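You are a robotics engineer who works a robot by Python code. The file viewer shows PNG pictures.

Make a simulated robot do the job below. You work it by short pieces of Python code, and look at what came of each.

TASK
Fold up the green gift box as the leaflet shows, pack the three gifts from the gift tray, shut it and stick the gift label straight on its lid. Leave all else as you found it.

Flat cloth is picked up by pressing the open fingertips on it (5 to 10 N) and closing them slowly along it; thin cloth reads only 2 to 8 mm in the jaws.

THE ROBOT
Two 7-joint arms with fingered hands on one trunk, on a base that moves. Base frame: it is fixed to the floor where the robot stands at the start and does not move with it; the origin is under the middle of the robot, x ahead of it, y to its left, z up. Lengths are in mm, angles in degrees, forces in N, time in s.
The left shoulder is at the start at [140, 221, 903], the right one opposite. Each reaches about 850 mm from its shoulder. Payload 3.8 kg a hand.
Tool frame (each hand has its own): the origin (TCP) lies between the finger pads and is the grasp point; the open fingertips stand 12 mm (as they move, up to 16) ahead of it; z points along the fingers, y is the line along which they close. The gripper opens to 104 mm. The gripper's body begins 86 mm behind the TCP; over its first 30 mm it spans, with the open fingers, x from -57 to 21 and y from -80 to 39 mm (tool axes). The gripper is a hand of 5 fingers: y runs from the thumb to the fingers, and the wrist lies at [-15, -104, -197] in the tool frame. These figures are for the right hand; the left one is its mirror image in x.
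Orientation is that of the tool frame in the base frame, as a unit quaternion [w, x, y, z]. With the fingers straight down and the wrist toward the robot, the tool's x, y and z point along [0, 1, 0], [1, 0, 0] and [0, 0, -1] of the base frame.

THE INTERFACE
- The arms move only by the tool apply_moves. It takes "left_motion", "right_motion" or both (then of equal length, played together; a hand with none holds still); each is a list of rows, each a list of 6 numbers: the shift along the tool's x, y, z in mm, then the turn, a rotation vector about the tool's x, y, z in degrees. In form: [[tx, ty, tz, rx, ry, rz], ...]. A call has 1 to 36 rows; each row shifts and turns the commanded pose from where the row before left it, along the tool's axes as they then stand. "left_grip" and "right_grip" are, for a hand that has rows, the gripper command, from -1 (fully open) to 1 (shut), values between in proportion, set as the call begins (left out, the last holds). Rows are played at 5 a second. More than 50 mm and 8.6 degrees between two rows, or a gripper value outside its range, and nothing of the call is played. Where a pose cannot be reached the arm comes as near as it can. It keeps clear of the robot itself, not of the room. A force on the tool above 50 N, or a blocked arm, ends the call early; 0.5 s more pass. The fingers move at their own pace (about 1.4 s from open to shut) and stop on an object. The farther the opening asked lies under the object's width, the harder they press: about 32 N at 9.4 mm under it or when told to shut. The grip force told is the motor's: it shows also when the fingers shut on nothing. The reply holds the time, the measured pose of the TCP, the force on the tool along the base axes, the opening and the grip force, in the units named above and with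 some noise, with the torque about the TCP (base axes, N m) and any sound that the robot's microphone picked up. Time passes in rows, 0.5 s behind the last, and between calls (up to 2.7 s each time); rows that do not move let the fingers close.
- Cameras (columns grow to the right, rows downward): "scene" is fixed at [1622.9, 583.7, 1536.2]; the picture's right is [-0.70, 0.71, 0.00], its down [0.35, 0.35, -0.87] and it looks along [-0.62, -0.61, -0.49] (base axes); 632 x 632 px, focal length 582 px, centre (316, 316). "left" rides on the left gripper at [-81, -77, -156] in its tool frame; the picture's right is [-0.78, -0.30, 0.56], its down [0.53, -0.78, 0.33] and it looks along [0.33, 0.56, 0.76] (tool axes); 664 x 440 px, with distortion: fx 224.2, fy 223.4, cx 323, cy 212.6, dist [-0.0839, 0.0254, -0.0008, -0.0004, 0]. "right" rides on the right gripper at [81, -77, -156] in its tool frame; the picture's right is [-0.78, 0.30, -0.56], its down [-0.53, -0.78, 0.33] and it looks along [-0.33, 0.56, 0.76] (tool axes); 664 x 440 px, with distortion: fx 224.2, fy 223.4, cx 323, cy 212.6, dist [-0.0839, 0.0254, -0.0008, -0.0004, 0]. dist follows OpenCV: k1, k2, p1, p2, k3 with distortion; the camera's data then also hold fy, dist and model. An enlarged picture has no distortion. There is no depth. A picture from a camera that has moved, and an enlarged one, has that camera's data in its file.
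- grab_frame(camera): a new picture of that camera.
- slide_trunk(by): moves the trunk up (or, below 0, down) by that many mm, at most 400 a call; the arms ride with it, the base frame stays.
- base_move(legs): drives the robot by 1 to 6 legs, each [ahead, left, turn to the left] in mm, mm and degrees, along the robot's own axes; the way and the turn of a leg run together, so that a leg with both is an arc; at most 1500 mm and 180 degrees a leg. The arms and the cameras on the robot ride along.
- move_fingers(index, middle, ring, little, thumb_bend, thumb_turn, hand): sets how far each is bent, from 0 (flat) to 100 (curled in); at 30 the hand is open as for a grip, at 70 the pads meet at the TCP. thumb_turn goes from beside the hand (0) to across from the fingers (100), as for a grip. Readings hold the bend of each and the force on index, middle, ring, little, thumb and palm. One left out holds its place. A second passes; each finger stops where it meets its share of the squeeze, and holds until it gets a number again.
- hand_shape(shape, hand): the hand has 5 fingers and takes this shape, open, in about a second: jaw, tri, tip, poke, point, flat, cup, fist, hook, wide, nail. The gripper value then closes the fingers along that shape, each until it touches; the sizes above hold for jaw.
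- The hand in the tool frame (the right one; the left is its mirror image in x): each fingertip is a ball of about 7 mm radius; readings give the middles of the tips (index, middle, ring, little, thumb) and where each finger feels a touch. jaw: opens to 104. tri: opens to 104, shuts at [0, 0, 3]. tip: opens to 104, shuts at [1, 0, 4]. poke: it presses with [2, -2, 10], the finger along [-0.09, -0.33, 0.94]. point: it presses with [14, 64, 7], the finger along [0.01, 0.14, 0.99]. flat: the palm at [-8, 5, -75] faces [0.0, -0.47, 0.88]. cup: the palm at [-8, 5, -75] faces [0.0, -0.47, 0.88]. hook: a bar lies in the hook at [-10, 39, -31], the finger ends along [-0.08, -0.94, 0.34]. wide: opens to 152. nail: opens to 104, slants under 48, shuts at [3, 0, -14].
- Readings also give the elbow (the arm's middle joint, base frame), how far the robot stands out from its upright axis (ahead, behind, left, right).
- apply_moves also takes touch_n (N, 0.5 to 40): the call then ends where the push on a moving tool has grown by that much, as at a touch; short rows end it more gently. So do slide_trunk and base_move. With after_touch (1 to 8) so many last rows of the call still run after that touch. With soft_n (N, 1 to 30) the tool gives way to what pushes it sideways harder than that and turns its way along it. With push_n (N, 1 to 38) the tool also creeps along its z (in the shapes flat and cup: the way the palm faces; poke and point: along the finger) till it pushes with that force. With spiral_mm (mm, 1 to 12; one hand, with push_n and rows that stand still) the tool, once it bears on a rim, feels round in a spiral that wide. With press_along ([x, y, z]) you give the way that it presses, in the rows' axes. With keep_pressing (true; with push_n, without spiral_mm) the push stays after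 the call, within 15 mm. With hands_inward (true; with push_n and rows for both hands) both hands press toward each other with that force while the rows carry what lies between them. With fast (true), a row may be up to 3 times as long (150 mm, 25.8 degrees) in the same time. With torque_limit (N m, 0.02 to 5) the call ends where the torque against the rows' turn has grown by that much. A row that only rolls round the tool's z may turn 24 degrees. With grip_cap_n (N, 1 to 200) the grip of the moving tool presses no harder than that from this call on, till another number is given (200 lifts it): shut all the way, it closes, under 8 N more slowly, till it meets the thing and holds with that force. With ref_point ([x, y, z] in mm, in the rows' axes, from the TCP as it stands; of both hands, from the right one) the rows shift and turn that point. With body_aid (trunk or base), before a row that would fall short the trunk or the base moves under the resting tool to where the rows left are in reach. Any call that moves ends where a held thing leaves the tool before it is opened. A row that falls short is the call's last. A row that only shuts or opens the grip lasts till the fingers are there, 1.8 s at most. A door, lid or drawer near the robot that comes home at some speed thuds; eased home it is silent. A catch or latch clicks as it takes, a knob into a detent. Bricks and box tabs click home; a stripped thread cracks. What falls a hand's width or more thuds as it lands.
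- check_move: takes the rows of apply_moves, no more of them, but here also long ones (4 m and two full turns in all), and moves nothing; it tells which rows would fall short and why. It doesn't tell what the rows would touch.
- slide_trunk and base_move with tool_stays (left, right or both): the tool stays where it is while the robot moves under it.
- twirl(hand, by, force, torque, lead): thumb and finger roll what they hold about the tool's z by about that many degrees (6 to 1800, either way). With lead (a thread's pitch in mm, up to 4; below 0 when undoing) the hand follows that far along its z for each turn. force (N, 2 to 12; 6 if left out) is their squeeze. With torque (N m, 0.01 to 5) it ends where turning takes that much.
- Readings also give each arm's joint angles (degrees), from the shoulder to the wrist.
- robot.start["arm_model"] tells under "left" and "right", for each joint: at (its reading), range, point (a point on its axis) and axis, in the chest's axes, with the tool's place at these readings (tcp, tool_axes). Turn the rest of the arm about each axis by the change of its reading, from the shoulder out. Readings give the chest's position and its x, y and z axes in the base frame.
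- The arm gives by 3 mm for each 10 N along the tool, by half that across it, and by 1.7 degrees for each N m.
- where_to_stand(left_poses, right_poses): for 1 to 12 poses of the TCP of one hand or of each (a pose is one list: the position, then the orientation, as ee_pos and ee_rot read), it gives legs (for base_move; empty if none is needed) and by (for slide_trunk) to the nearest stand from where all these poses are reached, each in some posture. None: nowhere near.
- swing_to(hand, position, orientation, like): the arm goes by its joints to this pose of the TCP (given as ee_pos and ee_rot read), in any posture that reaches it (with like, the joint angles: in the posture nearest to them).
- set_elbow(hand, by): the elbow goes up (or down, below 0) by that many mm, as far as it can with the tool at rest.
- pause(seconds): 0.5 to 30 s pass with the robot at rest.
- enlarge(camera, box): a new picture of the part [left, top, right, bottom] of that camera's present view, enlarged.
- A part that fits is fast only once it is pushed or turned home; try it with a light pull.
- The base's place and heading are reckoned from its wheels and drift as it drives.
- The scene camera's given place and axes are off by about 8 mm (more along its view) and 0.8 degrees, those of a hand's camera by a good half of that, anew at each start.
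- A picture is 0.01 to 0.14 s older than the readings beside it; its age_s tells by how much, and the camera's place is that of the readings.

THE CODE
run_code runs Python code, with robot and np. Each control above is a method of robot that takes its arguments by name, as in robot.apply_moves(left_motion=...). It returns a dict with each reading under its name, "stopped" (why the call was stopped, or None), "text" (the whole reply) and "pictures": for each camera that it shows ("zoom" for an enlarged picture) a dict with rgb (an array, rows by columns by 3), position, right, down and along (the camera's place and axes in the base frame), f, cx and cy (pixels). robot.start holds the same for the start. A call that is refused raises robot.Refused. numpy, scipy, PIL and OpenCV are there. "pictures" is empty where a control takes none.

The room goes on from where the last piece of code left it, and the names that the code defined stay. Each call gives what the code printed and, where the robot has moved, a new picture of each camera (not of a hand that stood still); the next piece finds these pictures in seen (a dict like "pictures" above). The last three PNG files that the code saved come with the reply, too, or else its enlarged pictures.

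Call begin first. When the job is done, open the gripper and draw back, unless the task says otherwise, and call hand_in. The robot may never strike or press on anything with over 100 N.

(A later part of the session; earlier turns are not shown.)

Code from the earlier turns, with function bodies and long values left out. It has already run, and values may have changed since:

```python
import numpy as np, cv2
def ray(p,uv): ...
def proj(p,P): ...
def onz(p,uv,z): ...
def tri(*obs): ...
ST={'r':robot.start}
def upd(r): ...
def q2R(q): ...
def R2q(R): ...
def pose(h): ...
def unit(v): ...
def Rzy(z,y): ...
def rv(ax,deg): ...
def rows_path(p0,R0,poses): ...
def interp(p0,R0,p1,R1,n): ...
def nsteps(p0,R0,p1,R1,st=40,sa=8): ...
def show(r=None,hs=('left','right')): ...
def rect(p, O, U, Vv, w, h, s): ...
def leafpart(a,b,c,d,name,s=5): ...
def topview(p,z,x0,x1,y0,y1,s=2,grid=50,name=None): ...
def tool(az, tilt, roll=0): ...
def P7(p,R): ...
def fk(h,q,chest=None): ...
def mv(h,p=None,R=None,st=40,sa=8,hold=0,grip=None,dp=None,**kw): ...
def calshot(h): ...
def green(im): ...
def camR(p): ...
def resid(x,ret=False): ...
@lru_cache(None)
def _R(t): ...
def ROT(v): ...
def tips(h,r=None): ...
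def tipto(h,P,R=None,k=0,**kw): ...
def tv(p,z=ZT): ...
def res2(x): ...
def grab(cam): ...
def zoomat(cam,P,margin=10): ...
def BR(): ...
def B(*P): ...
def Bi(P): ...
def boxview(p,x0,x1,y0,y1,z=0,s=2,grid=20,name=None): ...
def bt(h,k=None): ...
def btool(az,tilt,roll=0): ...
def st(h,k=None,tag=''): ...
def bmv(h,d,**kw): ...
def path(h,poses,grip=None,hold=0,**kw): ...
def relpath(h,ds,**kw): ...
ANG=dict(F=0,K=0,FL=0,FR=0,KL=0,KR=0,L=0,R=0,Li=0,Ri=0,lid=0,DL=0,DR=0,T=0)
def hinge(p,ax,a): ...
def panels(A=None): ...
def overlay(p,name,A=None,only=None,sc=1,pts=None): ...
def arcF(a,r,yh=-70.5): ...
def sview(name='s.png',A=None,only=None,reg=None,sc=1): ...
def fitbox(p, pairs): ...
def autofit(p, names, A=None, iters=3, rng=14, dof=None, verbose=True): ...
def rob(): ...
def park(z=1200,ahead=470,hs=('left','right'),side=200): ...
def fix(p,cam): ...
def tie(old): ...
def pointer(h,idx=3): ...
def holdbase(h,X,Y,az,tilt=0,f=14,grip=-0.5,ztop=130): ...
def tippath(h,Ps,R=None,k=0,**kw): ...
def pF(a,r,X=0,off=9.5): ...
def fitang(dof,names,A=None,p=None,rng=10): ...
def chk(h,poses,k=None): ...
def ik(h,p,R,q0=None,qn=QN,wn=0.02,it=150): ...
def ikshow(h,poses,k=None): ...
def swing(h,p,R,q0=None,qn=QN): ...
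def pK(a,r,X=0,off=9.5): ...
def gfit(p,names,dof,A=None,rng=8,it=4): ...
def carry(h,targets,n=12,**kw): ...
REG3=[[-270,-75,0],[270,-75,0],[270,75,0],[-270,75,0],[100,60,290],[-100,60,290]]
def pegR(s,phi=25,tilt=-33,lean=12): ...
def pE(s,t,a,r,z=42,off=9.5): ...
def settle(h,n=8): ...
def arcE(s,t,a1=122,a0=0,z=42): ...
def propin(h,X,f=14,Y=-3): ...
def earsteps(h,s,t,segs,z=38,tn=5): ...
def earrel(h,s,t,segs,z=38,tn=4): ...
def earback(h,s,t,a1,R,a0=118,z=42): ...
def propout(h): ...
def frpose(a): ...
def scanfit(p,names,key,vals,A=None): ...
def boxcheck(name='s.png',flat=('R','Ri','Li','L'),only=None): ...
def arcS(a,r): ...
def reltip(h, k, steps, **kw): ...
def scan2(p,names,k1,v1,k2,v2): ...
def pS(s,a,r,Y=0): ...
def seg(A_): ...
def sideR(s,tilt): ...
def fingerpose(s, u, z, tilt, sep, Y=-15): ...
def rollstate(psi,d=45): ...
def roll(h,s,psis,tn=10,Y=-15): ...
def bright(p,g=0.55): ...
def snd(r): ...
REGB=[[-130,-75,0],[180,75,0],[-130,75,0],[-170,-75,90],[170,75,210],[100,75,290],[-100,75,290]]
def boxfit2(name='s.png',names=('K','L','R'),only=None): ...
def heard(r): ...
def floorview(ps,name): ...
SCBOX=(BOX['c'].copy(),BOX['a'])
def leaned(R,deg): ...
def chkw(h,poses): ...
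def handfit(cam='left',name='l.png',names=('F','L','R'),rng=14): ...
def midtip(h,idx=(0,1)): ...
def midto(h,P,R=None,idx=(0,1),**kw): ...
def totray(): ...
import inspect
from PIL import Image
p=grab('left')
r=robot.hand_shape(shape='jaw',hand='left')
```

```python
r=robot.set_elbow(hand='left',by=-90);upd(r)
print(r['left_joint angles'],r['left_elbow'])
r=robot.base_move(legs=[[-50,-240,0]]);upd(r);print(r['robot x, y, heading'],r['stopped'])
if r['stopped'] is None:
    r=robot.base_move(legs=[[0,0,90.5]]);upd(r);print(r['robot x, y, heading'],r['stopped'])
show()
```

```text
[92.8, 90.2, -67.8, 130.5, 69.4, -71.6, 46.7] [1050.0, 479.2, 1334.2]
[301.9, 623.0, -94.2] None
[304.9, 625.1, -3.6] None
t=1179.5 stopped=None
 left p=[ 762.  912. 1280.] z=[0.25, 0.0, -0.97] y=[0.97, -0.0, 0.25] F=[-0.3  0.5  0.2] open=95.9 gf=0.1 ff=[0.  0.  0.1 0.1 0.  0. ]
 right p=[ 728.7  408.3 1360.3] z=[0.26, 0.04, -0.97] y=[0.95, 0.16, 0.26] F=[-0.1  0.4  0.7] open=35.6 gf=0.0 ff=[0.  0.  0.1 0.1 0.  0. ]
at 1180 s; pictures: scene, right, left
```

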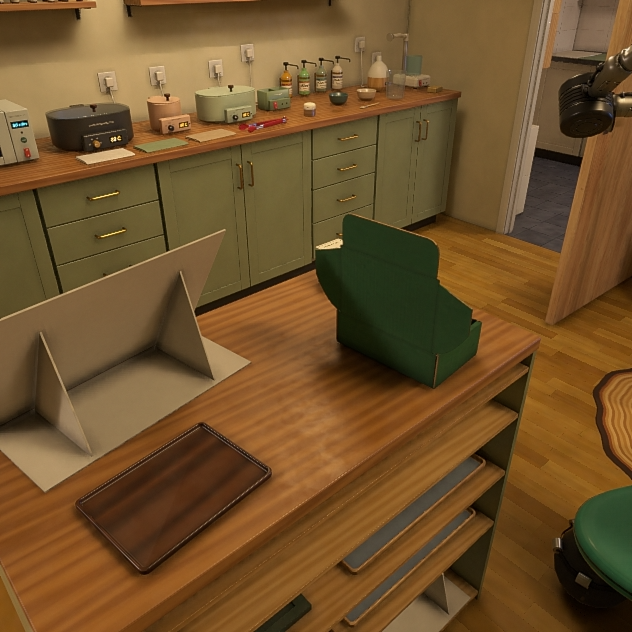

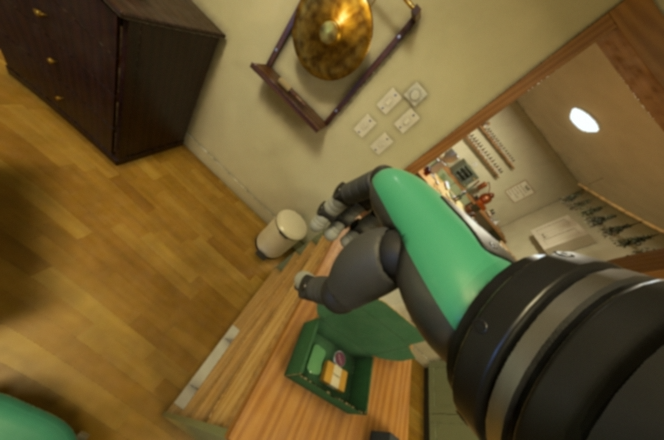

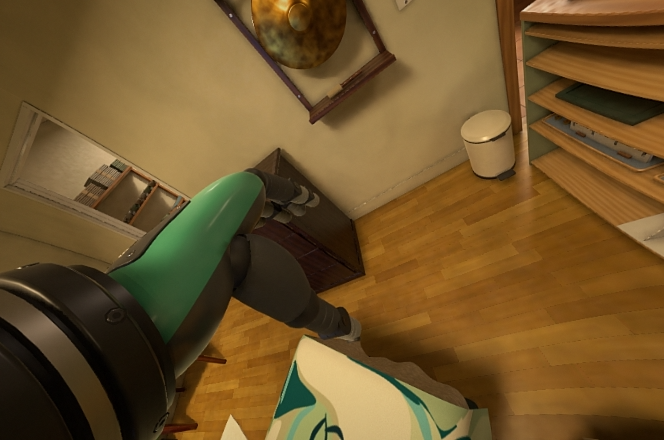

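```python
r=robot.base_move(legs=[[0,-585,0],[22,0,2.5]]);upd(r);print(r['robot x, y, heading'],r['stopped'])
show()
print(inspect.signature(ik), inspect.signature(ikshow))
ikshow('left',B(-130,-130,330),btool(80,10),None) if False else None
r=mv('left',B(-130,-100,330),btool(85,10),st=30,hold=2)
print(r['left_joint angles'],r['left_elbow'])
handfit(names=('F','L','R','K'),rng=20)
```

```text
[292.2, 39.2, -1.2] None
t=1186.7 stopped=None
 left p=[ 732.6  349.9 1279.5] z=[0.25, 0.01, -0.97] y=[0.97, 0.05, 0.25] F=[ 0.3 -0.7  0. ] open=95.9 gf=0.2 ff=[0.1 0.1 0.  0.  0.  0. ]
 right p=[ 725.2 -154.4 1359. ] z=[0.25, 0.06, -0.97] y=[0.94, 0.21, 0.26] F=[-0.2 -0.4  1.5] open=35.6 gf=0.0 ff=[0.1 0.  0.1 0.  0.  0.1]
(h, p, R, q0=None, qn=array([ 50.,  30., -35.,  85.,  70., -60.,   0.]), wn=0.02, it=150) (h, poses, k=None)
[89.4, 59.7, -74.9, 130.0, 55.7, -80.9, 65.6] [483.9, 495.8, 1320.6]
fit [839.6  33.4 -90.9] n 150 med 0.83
at 1190 s; pictures: scene, right, left, l.png
```

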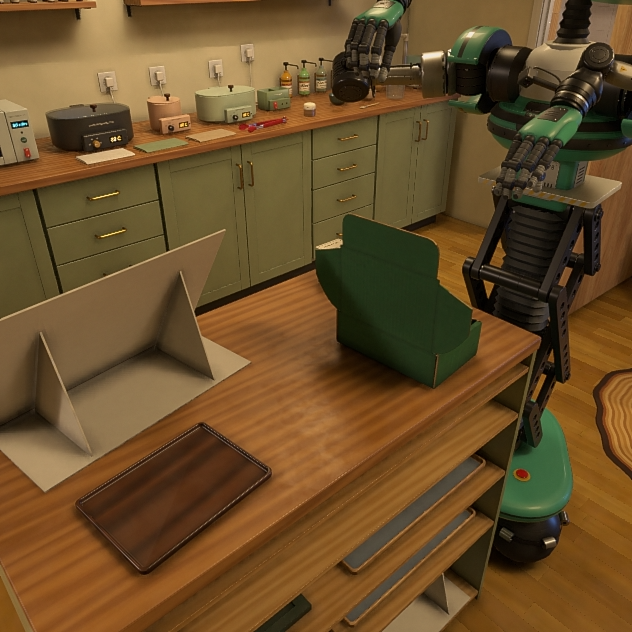

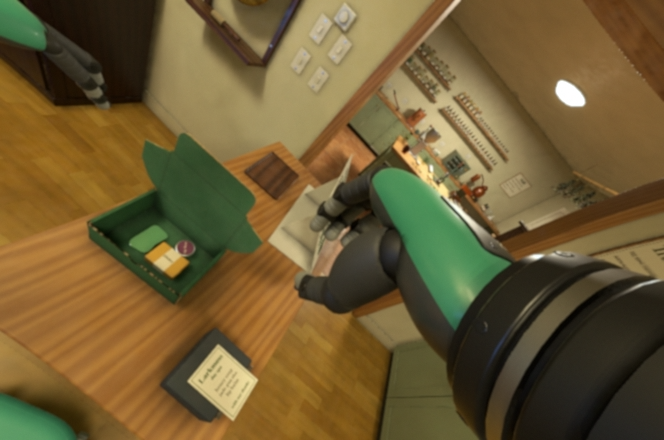

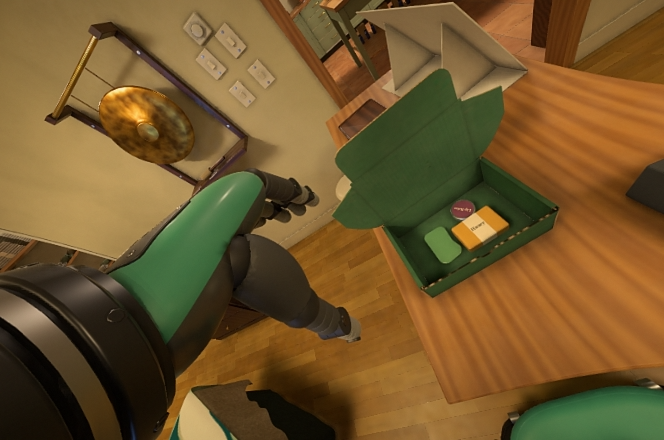

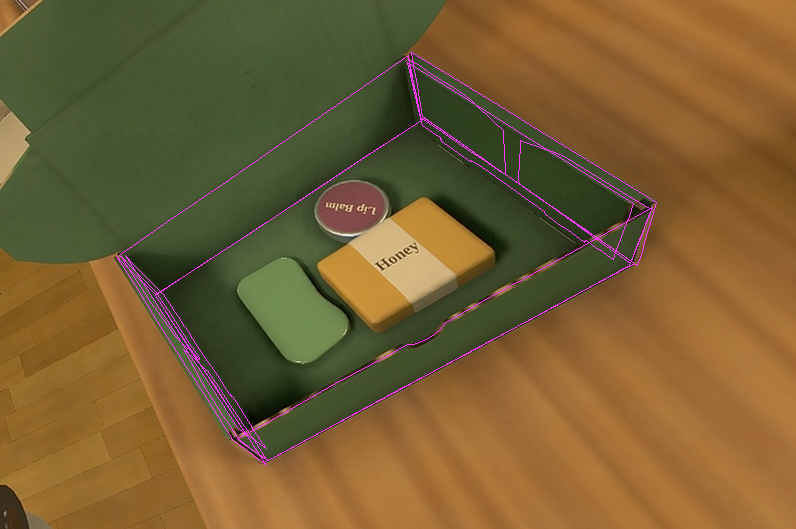

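```python
print(SCBOX)
tie(SCBOX)
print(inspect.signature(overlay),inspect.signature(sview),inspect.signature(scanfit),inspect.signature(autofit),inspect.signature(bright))
z=zoomat('left',np.array([B(-170,73,70),B(170,73,70),B(-170,73,290),B(170,73,290),B(-115,-73,0),B(115,-73,0)]))
overlay(z,'a.png',sc=2)
sview('b.png')
print(REGB,REG3)
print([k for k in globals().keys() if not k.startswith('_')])
```

```text
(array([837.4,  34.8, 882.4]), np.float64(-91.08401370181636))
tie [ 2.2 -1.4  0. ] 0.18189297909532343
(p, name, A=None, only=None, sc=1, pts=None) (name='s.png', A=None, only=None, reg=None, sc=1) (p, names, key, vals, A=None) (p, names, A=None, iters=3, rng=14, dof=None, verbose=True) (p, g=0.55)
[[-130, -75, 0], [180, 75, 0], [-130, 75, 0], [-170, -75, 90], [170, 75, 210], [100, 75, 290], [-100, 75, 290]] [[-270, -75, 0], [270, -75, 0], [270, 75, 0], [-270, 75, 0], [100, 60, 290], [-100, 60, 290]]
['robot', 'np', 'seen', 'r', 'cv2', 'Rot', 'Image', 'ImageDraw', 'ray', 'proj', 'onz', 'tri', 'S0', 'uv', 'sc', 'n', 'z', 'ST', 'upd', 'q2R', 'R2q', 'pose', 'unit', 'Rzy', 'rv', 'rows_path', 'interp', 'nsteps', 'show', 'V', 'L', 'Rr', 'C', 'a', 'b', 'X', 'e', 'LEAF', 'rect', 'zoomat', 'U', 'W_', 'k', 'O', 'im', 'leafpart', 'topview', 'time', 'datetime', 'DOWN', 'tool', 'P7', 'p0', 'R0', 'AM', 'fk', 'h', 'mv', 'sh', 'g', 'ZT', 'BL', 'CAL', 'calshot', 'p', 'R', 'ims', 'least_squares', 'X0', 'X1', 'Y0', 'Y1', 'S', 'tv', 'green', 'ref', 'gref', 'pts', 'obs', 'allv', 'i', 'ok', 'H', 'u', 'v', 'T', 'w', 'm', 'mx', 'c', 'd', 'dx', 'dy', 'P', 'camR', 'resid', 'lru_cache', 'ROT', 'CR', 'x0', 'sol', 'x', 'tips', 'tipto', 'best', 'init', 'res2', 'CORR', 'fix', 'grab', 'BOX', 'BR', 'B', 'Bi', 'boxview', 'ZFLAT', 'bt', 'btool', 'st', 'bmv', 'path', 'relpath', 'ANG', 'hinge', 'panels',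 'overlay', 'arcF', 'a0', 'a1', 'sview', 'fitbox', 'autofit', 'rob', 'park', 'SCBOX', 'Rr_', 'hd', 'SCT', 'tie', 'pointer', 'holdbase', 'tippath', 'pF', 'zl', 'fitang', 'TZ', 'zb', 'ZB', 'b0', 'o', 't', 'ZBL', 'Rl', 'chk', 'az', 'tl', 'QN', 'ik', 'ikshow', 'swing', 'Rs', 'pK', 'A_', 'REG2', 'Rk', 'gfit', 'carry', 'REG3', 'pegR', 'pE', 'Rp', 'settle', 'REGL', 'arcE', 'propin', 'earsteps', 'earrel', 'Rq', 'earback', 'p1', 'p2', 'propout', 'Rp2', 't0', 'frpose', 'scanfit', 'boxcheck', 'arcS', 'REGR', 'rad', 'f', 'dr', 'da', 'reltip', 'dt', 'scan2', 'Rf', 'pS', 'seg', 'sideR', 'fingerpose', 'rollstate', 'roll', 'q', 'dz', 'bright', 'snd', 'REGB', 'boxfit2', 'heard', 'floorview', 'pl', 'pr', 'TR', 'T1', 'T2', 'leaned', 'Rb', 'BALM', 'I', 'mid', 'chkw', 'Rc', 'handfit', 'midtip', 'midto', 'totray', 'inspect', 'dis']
at 1194 s; pictures: a.png, b.png
```

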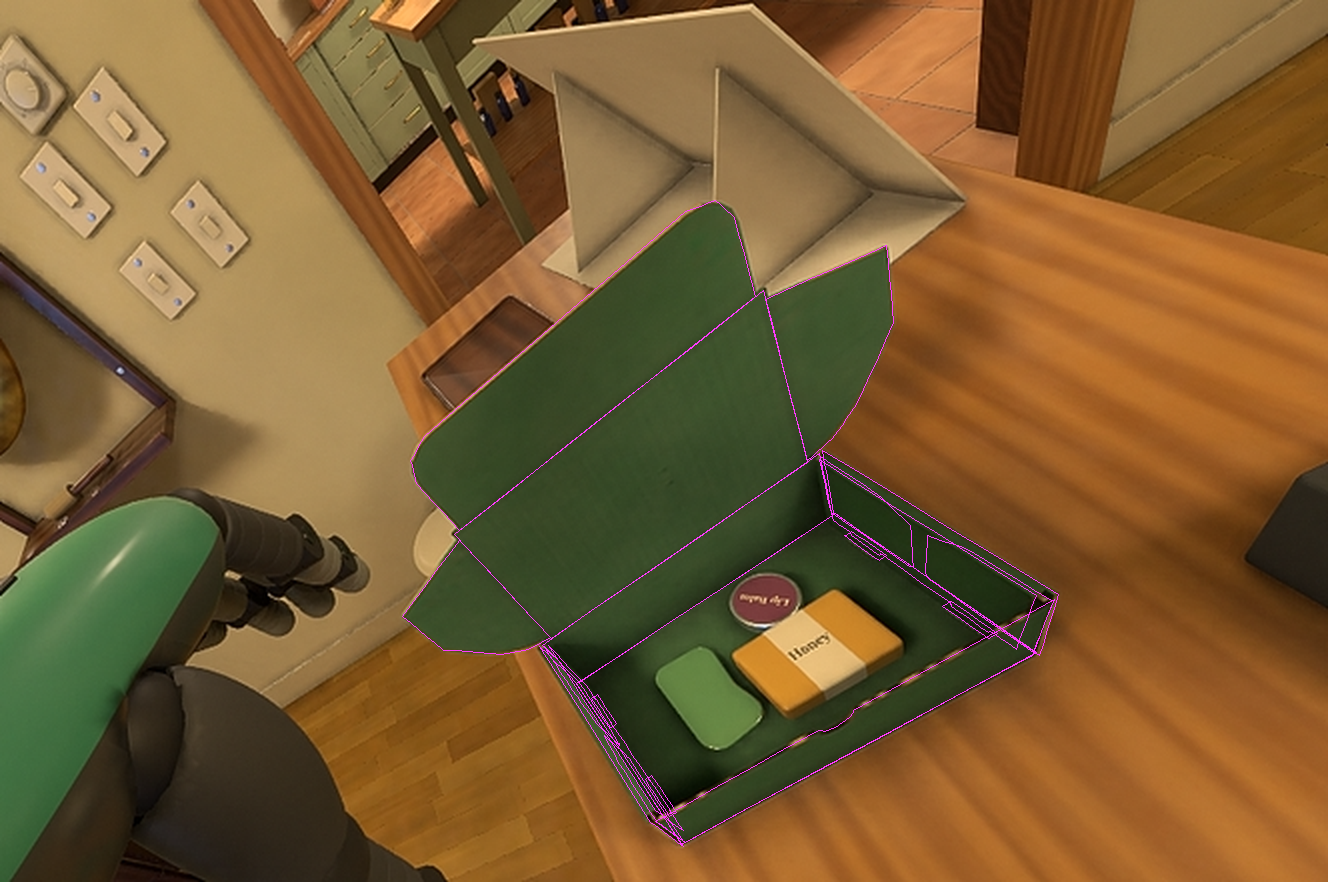

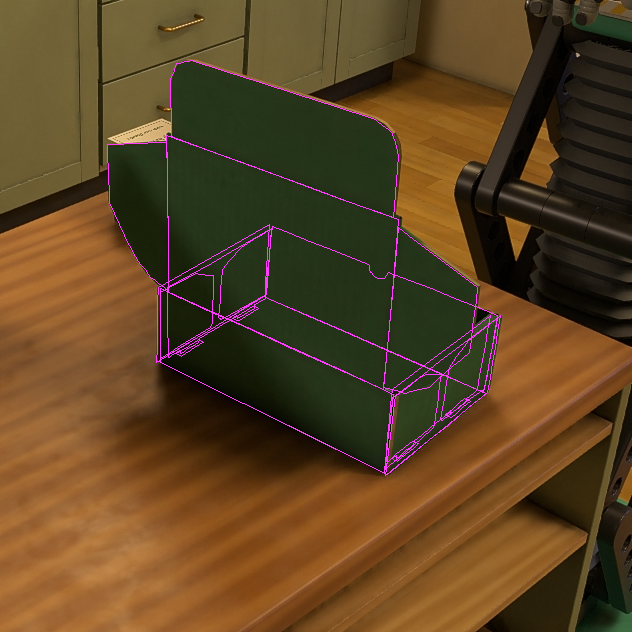

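```python
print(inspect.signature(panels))
PN=panels(ANG)
for k in ['lid','DR','DL','T']:
    print(k, np.round(PN[k],1).tolist())
for shp in ['fist','poke']:
    r=robot.hand_shape(shape=shp,hand='right');upd(r); settle('right')
    print(shp,ST['r']['right_fingertips'],ST['r']['right_bend'])
p=grab('right'); Image.fromarray(p['rgb']).save('a.png')
P=pose('right')[0]
z=zoomat('scene',np.array([P+[100,100,100],P-[100,100,50]])); Image.fromarray(z['rgb']).save('b.png')
```

```text
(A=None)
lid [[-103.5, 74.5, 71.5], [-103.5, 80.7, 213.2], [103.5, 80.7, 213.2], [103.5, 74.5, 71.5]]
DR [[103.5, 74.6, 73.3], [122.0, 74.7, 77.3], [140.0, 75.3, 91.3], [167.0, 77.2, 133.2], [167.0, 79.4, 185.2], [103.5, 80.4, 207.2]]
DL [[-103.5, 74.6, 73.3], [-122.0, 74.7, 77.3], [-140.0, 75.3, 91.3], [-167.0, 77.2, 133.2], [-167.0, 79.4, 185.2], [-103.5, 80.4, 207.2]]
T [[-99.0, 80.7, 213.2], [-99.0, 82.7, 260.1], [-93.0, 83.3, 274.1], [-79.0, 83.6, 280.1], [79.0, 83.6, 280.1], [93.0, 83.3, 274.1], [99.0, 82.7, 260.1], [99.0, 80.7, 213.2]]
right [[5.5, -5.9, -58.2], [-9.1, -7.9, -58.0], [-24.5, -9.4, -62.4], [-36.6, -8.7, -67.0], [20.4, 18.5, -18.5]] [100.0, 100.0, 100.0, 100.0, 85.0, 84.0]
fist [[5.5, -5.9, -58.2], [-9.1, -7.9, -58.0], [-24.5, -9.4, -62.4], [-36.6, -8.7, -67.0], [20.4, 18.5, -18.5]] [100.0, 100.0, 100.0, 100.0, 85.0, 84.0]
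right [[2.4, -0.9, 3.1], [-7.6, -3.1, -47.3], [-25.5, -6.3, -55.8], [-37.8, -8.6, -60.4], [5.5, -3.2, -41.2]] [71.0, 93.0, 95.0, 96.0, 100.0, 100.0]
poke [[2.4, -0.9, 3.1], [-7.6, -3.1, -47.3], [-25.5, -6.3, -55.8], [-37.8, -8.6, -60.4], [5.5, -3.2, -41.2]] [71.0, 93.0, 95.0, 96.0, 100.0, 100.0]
at 1204 s; pictures: scene, right, a.png, b.png
```

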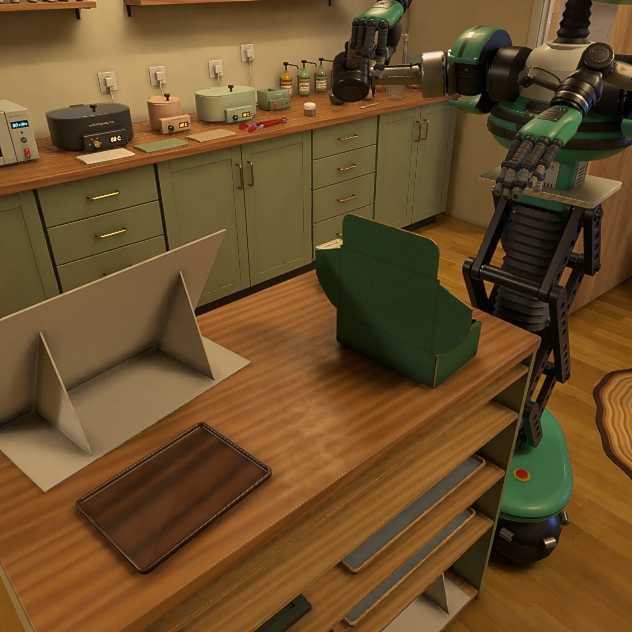

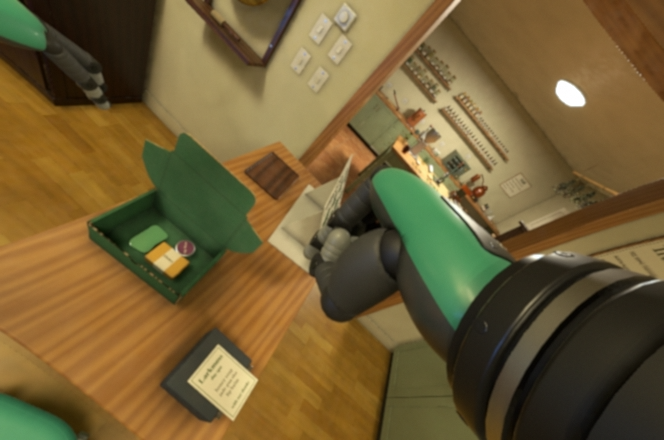

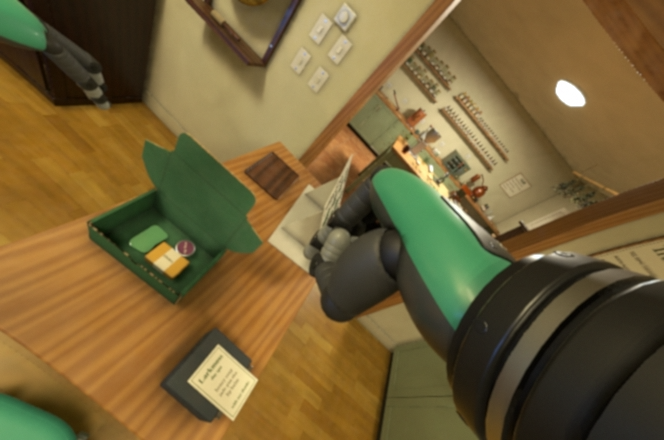

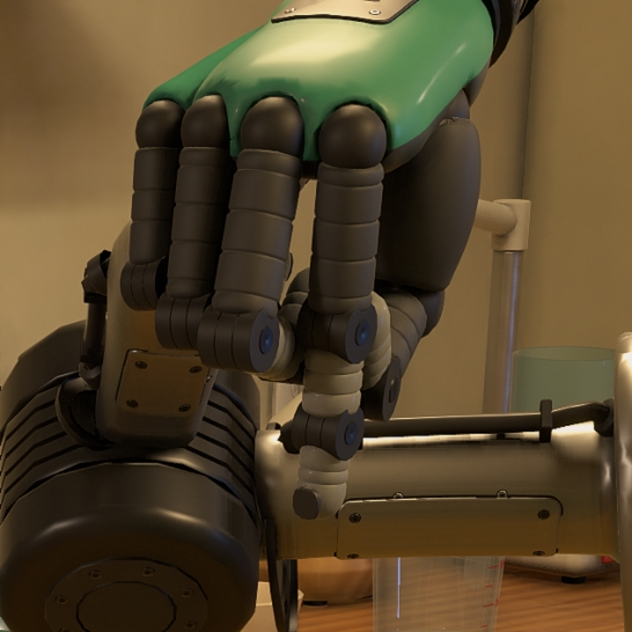

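```python
def dustP(s,phi,rad=48,z=167,off=8.5,Yc=78.5):
    a=np.radians(phi)
    u=np.array([np.cos(a),-np.sin(a)]); n=np.array([np.sin(a),np.cos(a)])
    q=np.array([103.5,Yc])+rad*u+off*n
    return np.array([s*q[0],q[1],z])
def dustR(s,phi):
    tilt=np.interp(phi,[30,110],[3,25])
    return rv(BR()@np.array([0,1.,0])*15*s)@btool(90,tilt)
print(dustR(1,0).round(2))
print(chk('left',[((-60,60,340),btool(90,0)),((0,81,320),btool(90,0)),((0,81,222),btool(90,0))],None) if False else '')
print(chkw('left',[(B(-60,40,340),btool(90,0)),(B(0,81,320),btool(90,0)),(B(0,81,222),btool(90,0))]))
ps=[((200,60,300),dustR(1,0)),((160,105,260),dustR(1,0)),(dustP(1,-15),dustR(1,0))]+[(dustP(1,f),dustR(1,f)) for f in (30,60,90,125)]
print(chk('right',ps,0))
ikshow('right',ps,0)
ikshow('left',[((0,81,320),btool(90,0)),((0,81,222),btool(90,0))],0)
```

```text
Traceback (most recent call last):
  File "code132", line 9, in <module>
    print(dustR(1,0).round(2))
          ~~~~~^^^^^
  File "code132", line 8, in dustR
    return rv(BR()@np.array([0,1.,0])*15*s)@btool(90,tilt)
           ~~^^^^^^^^^^^^^^^^^^^^^^^^^^^^^^
TypeError: rv() missing 1 required positional argument: 'deg'
at 1204 s; pictures: none, as the robot has not moved
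```

```python
def dustR(s,phi):
    tilt=np.interp(phi,[30,110],[3,25])
    return rv(BR()@np.array([0,1.,0]),15*s)@btool(90,tilt)
print(dustR(1,0).round(2))
print(chkw('left',[(B(-60,40,340),btool(90,0)),(B(0,81,320),btool(90,0)),(B(0,81,222),btool(90,0))]))
ps=[((200,60,300),dustR(1,0)),((160,105,260),dustR(1,0)),(dustP(1,-15),dustR(1,0))]+[(dustP(1,f),dustR(1,f)) for f in (30,60,90,125)]
print(chk('right',ps,0))
ikshow('right',ps,0)
ikshow('left',[((0,81,320),btool(90,0)),((0,81,222),btool(90,0))],0)
```

```text
[[ 0.   1.   0.1]
 [ 1.  -0.   0.3]
 [ 0.3  0.1 -1. ]]
every row is in reach
True
every row is in reach
None
[ 58.  36. -32.  88.  49. -80.  33.] err 0 0 elbow [ 516. -345. 1206.] wrist [ 781. -233. 1366.]
[ 61.  27. -38.  75.  45. -73.  31.] err 0 0 elbow [ 541. -305. 1207.] wrist [ 827. -194. 1326.]
[ 52.  27. -40.  74.  41. -63.  33.] err 0 0 elbow [ 521. -302. 1170.] wrist [ 821. -181. 1233.]
[ 47.  32. -39.  86.  40. -66.  38.] err 0 0 elbow [ 497. -325. 1156.] wrist [ 784. -182. 1233.]
[ 39.  35. -39.  98.  29. -62.  47.] err 0 0 elbow [ 469. -337. 1137.] wrist [ 737. -162. 1215.]
[ 34.  34. -41. 105.  14. -58.  57.] err 0 0 elbow [ 453. -334. 1121.] wrist [ 703. -133. 1194.]
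[ 33.  31. -44. 104.   3. -57.  64.] err 0 0 elbow [ 455. -318. 1111.] wrist [ 693. -100. 1178.]
[ 72.  11. -50.  83.  32. -98.  47.] err 0 0 elbow [ 588.  288. 1243.] wrist [ 759.   56. 1403.]
[ 61.  13. -53.  85.  26. -90.  49.] err 0 0 elbow [ 567.  298. 1190.] wrist [ 759.   56. 1305.]
at 1207 s; pictures: scene
```

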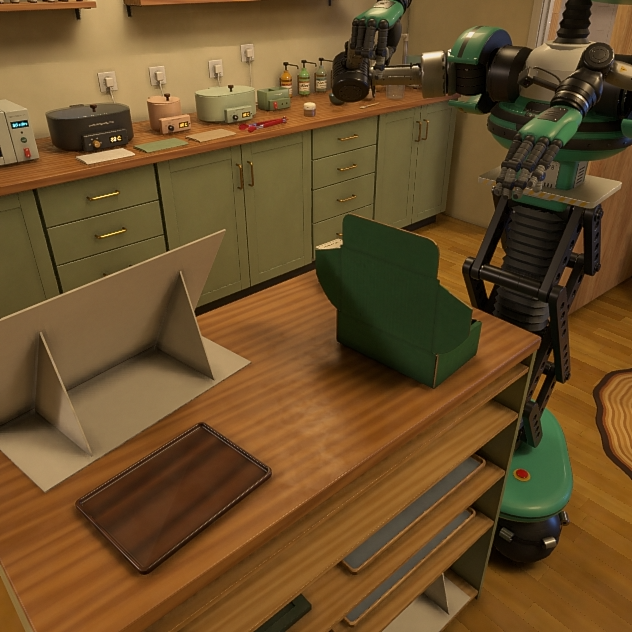

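```python
r=mv('left',B(-50,20,350),btool(85,0),st=30,grip=0.0)
r=mv('left',B(0,81,320),btool(90,0),st=25,hold=2)
show(hs=('left',)); print(ST['r']['left_joint angles'])
r=mv('left',B(0,81,224),btool(90,0),st=5,touch_n=2.5,hold=1)
show(hs=('left',)); print(np.round([Bi(t) for t in tips('left')],1))
sview('b.png',only=['lid','T','DR','DL'])
```

```text
t=1211.9 stopped=None
 left p=[ 922.2   32.5 1200.8] z=[-0.0, -0.0, -1.0] y=[1.0, -0.02, -0.0] F=[ 0.1 -0.8 -0.7] open=51.6 gf=0.1 ff=[0.  0.1 0.1 0.  0.1 0. ]
[92.6, 12.0, -79.3, 63.7, 57.9, -77.3, 52.1]
t=1216.6 stopped=None
 left p=[ 919.3   32.  1104.6] z=[-0.0, -0.0, -1.0] y=[1.0, -0.02, -0.0] F=[ 0.3  0.3 -0.3] open=51.6 gf=0.1 ff=[0.  0.  0.  0.  0.2 0. ]
[[  5.9 111.9 218.6]
 [-10.5 113.1 218.1]
 [-26.6 113.4 221.9]
 [-41.7 115.  234.3]
 [  0.4  46.4 219.5]]
at 1217 s; pictures: scene, left, b.png
```

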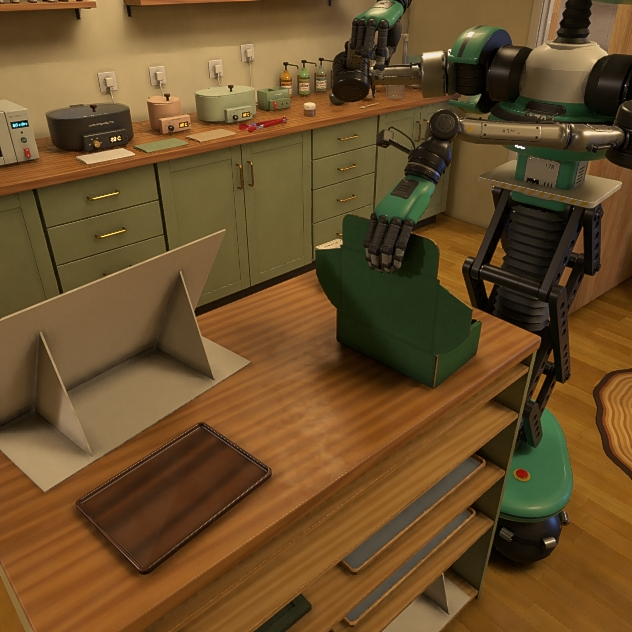

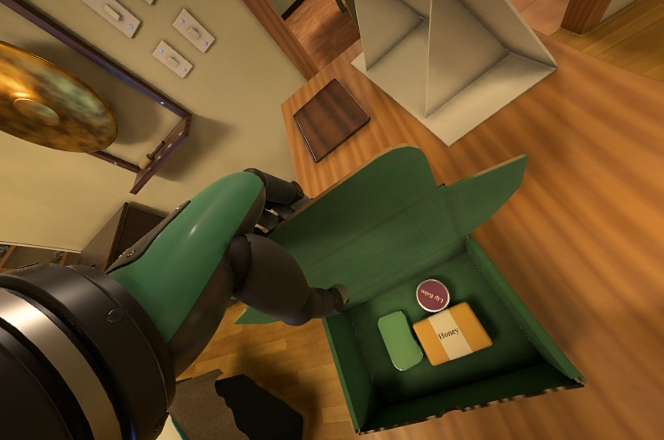

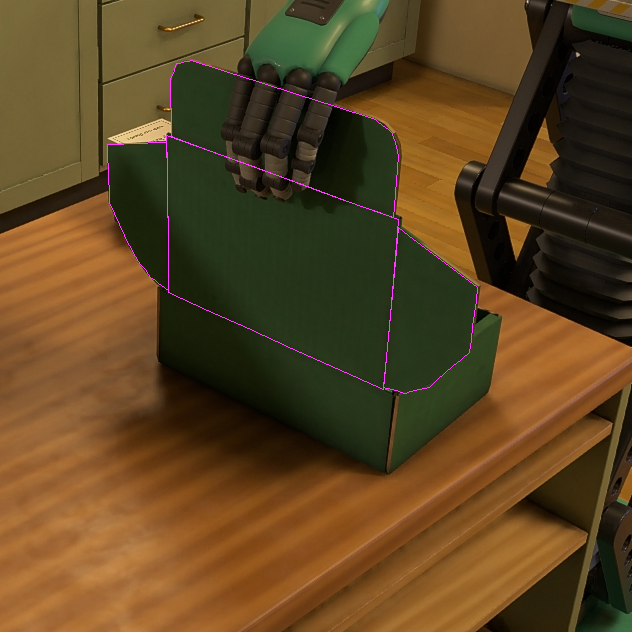

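```python
r=mv('left',B(0,81.5,227),btool(90,0),st=5,hold=1)
r=robot.apply_moves(left_motion=[[0,0,0,0,0,0]]*7,left_grip=1,grip_cap_n=16);upd(r)
show(hs=('left',)); print(np.round([Bi(t) for t in tips('left')],1))
r=robot.apply_moves(left_motion=[[0,0,0,0,0,0]]*6,push_n=6,keep_pressing=True);upd(r)
show(hs=('left',)); print(np.round([Bi(t) for t in tips('left')],1))
sview('b.png',only=['lid','T','DR','DL','K','L'])
```

```text
t=1220.9 stopped=None
 left p=[ 920.6   32.3 1111.1] z=[0.0, 0.0, -1.0] y=[1.0, -0.01, 0.0] F=[-0.3  0.1  0.8] open=0.0 gf=15.5 ff=[ 8.1  2.9  2.9  1.  14.8  0.1]
[[  4.3  83.7 223.7]
 [-11.   84.2 225. ]
 [-28.9  82.4 228.4]
 [-43.4  81.7 240.9]
 [ -0.3  71.6 225.4]]
t=1222.3 stopped=None
 left p=[ 920.5   32.5 1111. ] z=[0.0, -0.0, -1.0] y=[1.0, -0.01, 0.0] F=[-0.2  1.1  6.1] open=0.0 gf=16.0 ff=[ 8.6  2.9  3.6  1.1 16.   0. ]
[[  4.1  83.6 223.6]
 [-11.2  84.1 224.9]
 [-29.4  81.5 227.5]
 [-43.6  81.6 240.7]
 [ -0.5  71.5 225.3]]
at 1222 s; pictures: scene, left, b.png
```

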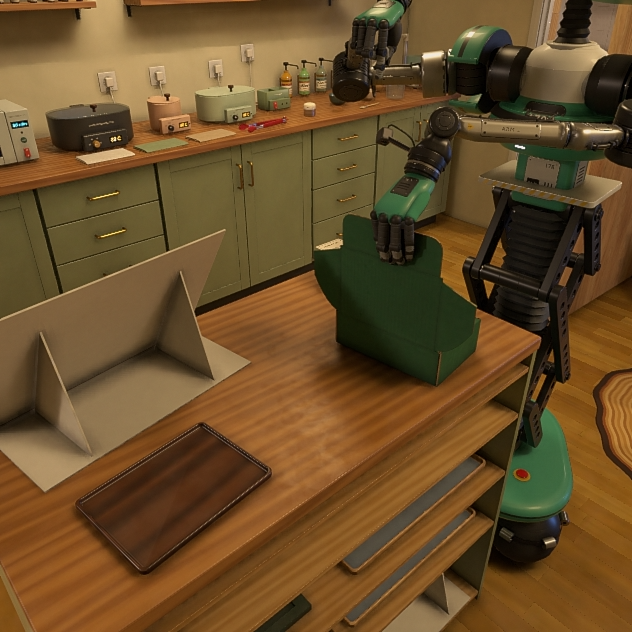

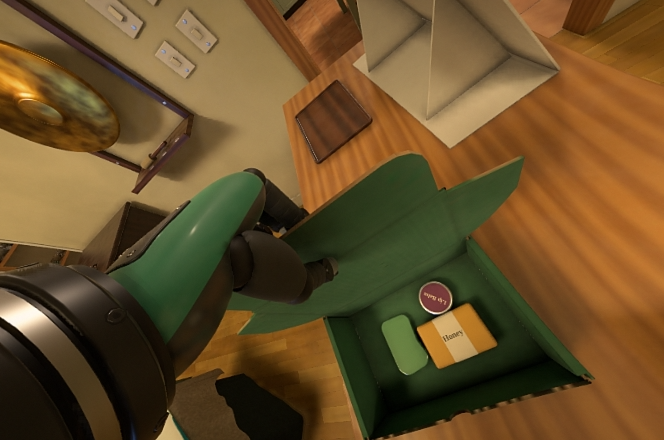

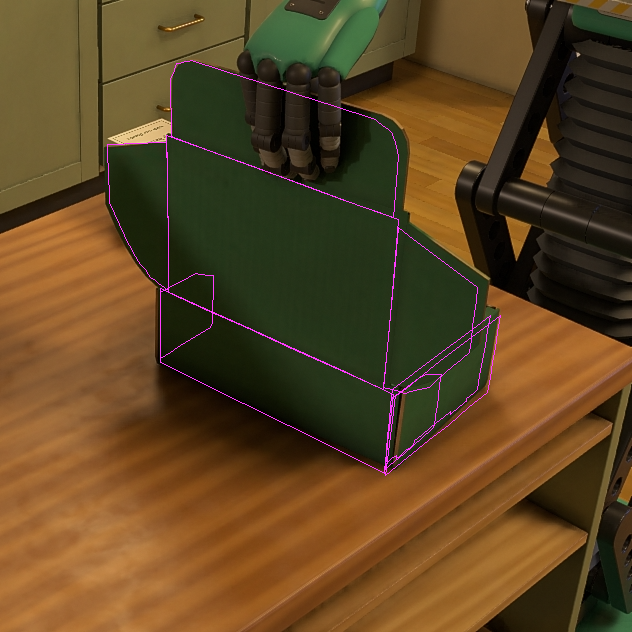

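```python
handfit(names=('F','R','K'),rng=16)
p=grab('left')
print(scanfit(p,['DR','lid'],'lid',np.arange(-8,6,0.5)))
print(ANG)
overlay(p,'a.png',sc=2)
sview('b.png',only=['lid','T','DR','DL','K','L'])
```

```text
fit [840.2  27.  -88.2] n 63 med 0.48
-0.5
{'F': 88, 'K': 89, 'FL': 90, 'FR': 90, 'KL': 90, 'KR': 90, 'L': 90, 'R': 90, 'Li': 180, 'Ri': 180, 'lid': -0.5, 'DL': 0, 'DR': 0, 'T': 0}
at 1222 s; pictures: l.png, a.png, b.png
```

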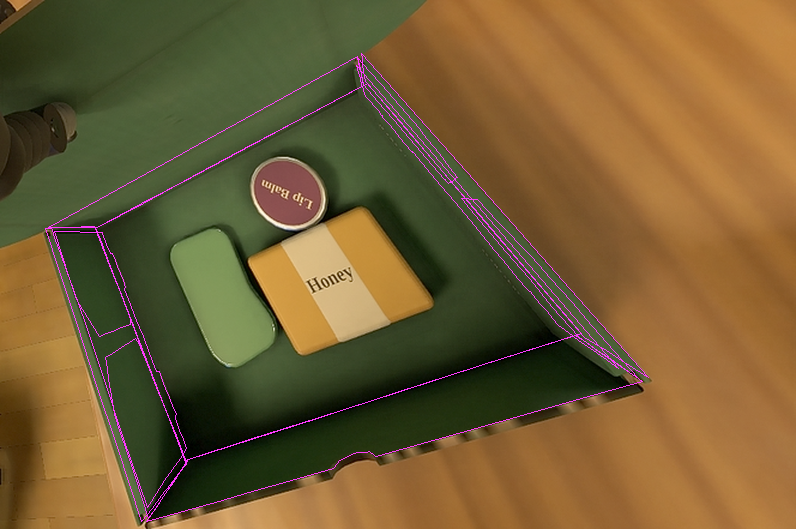

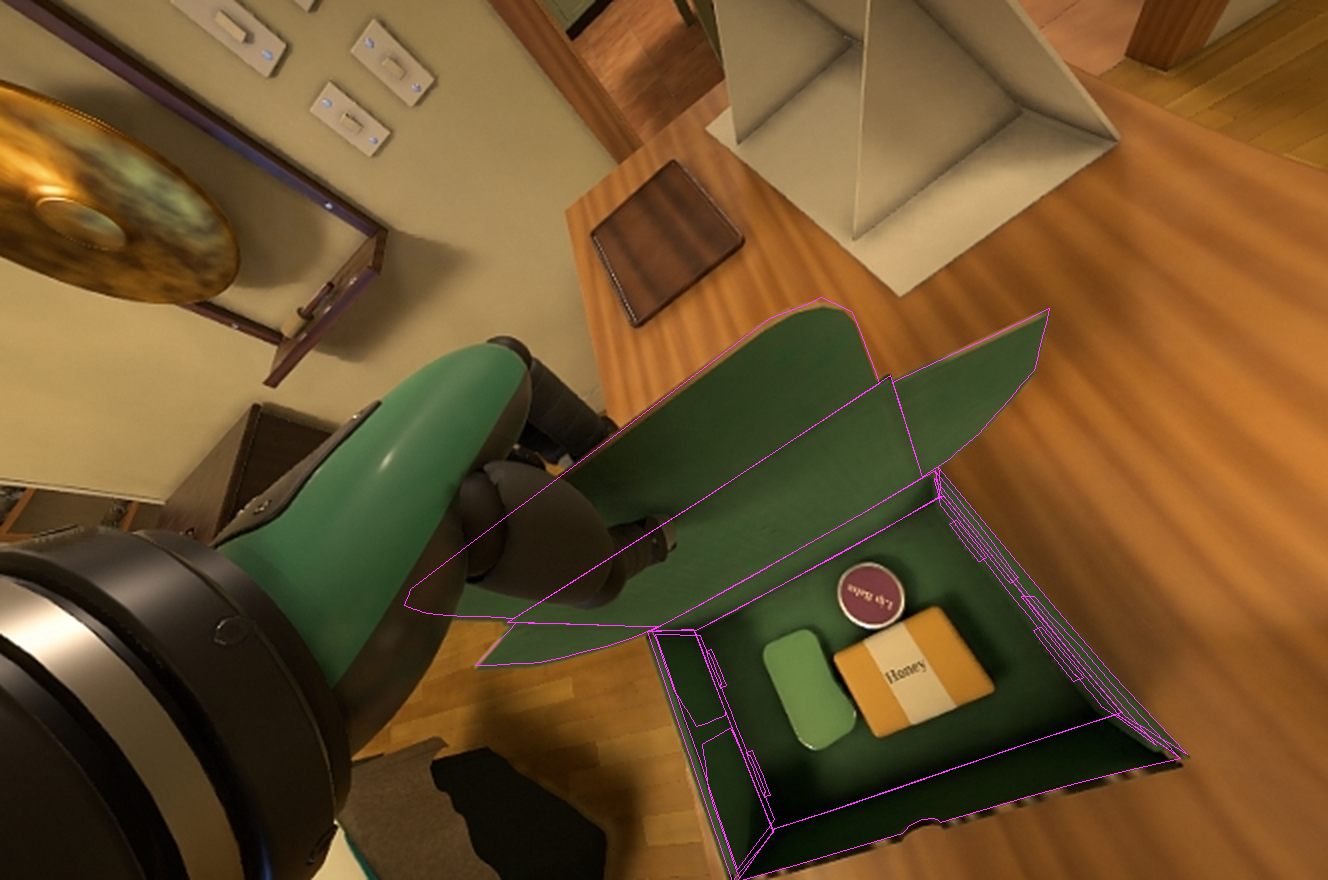

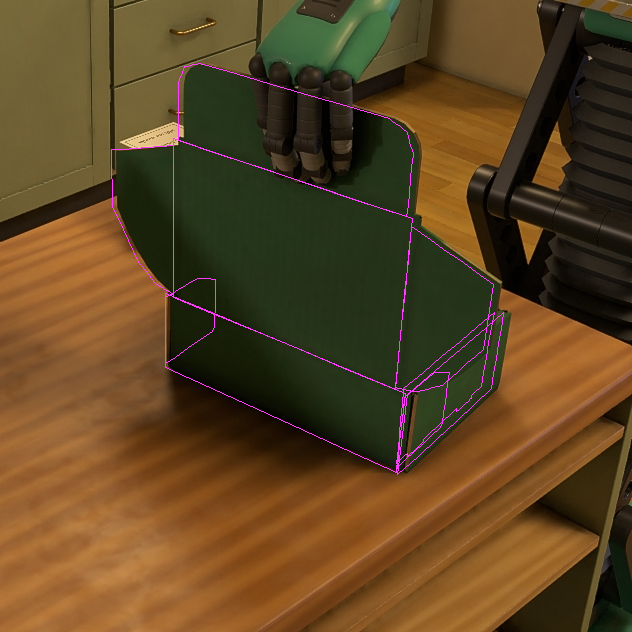

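```python
ANG['lid']=0.0
YC=76.3
def dustgo(h,s,phis,**kw):
    k=0
    rt=np.array(ST['r'][h+'_fingertips'][k]) if 'rt' not in kw else kw.pop('rt')
    poses=[]
    for f in phis:
        R=dustR(s,f); P=B(*dustP(s,f,Yc=YC))
        poses.append((P-R@rt,R))
    return path(h,poses,**kw)
RT=np.array([2.4,-0.9,3.1])
tipto('right',B(200,60,300),dustR(1,0),k=0,st=35)
tipto('right',B(160,110,250),dustR(1,0),k=0,st=25)
r=tipto('right',B(*dustP(1,-22,Yc=YC)),dustR(1,0),k=0,st=12,hold=1)
show()
r=dustgo('right',1,np.arange(-15,61,5),rt=RT,hold=2)
show(); print(Bi(tips('right')[0]).round(1), dustP(1,60,Yc=YC).round(1))
p=grab('left')
print(scanfit(p,['DR'],'DR',np.arange(30,90,1.)))
overlay(p,'a.png',sc=2,only=['lid','DR','F','R','K'])
sview('b.png',only=['lid','T','DR','DL','K','L'])
```

```text
t=1228.3 stopped=None
 left p=[ 921.4   33.  1109.3] z=[0.0, -0.0, -1.0] y=[1.0, -0.01, 0.0] F=[0.3 1.  4.6] open=0.0 gf=15.8 ff=[ 9.5  1.4  4.9  1.  16.4  0. ]
 right p=[ 948.2 -118.6 1056.2] z=[0.05, 0.26, -0.96] y=[1.0, 0.02, 0.05] F=[-0.2 -0.7  4.5] open=0.2 gf=0.1 ff=[0.  0.1 0.1 0.1 5.7 0. ]
t=1232.3 stopped=None
 left p=[ 921.7   33.1 1109.1] z=[0.0, -0.0, -1.0] y=[1.0, -0.01, 0.0] F=[-0.8  1.5  5.7] open=0.0 gf=15.7 ff=[ 9.9  1.6  3.8  0.8 16.5  0.1]
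 right p=[ 882.4 -107.8 1047.9] z=[0.19, 0.26, -0.95] y=[0.98, -0.02, 0.19] F=[ 0.  -2.4  0.3] open=0.2 gf=0.0 ff=[2.  0.  0.  0.1 0.  0. ]
[133.2  42.3 163.2] [134.9  39.  167. ]
55.0
at 1232 s; pictures: scene, right, a.png, b.png
```

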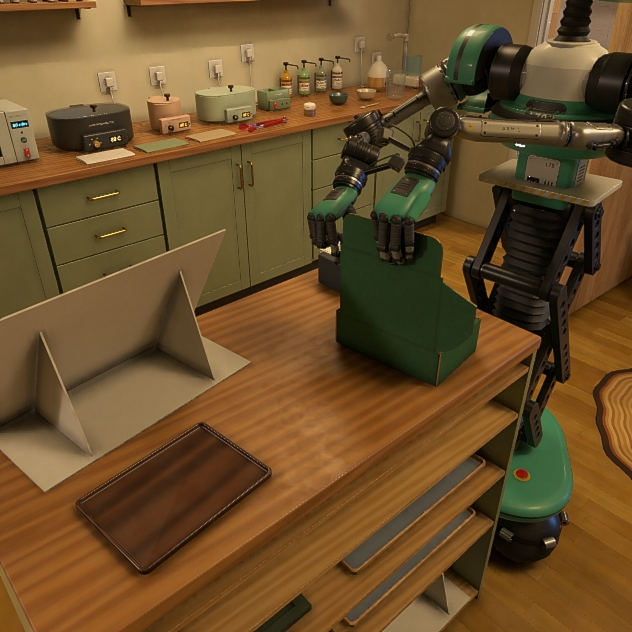

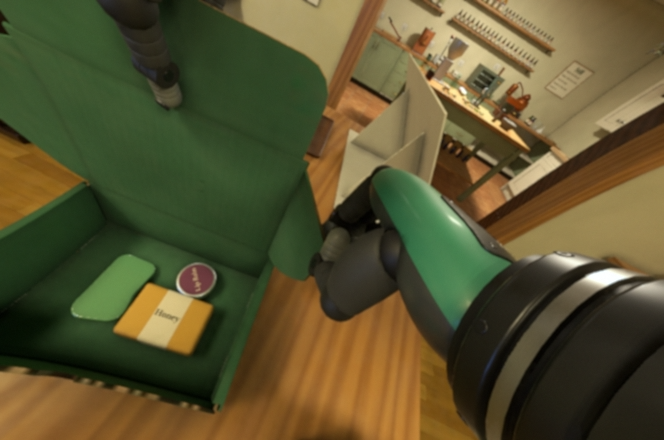

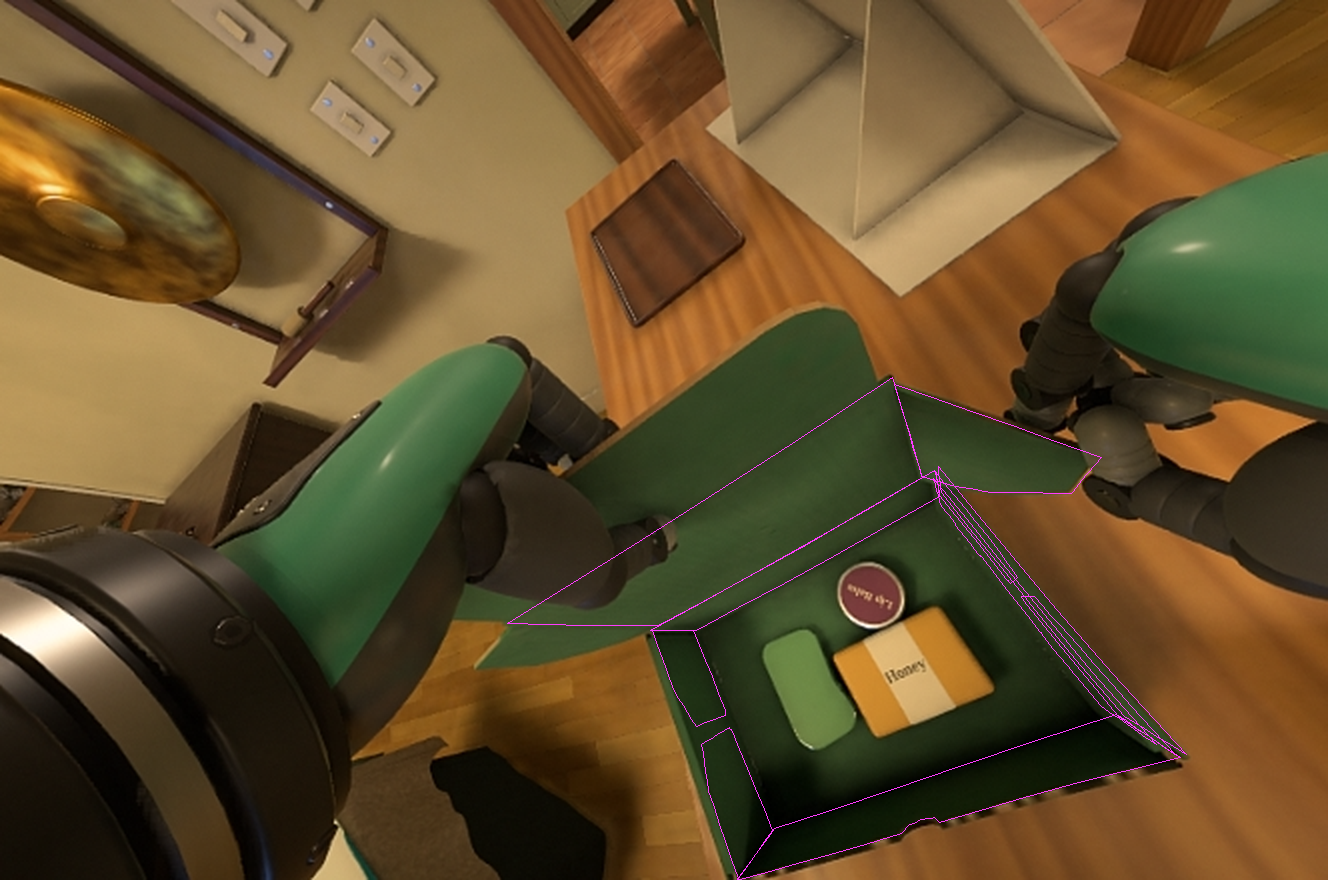

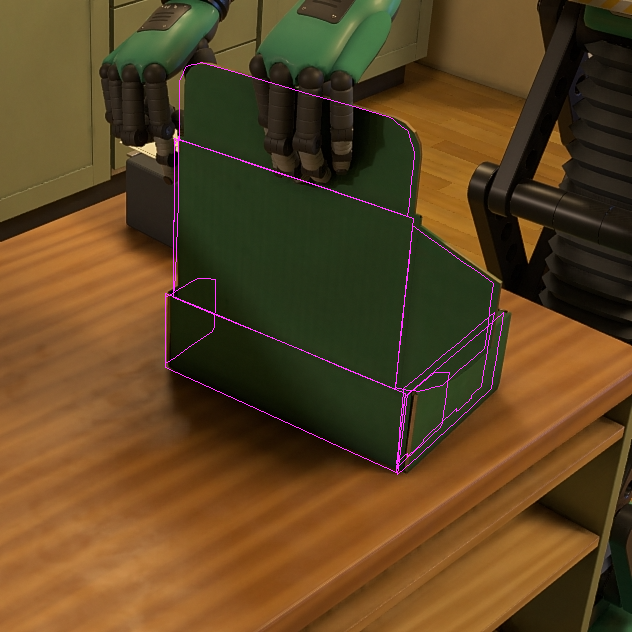

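```python
r=dustgo('right',1,np.arange(65,121,5),rt=RT,hold=2)
show(); print(Bi(tips('right')[0]).round(1), dustP(1,120,Yc=YC).round(1))
p=grab('left')
print(scanfit(p,['DR'],'DR',np.arange(80,140,1.)))
overlay(p,'a.png',sc=2,only=['lid','DR','F','R','K'])
p=grab('right')
overlay(p,'b.png',sc=2,only=['lid','DR','F','R','K'])
```

```text
t=1235.7 stopped=None
 left p=[ 921.9   33.1 1109.1] z=[0.0, -0.0, -1.0] y=[1.0, -0.01, 0.0] F=[0.6 0.6 6.2] open=0.0 gf=15.9 ff=[10.4  1.6  4.2  0.6 16.1  0. ]
 right p=[ 873.3  -63.1 1053. ] z=[0.42, 0.24, -0.88] y=[0.91, -0.08, 0.41] F=[-1.  -1.8 -0.6] open=0.2 gf=0.1 ff=[2. 0. 0. 0. 0. 0.]
[ 88.5  30.8 168.2] [ 86.9  30.5 167. ]
119.0
at 1236 s; pictures: scene, right, a.png, b.png
```

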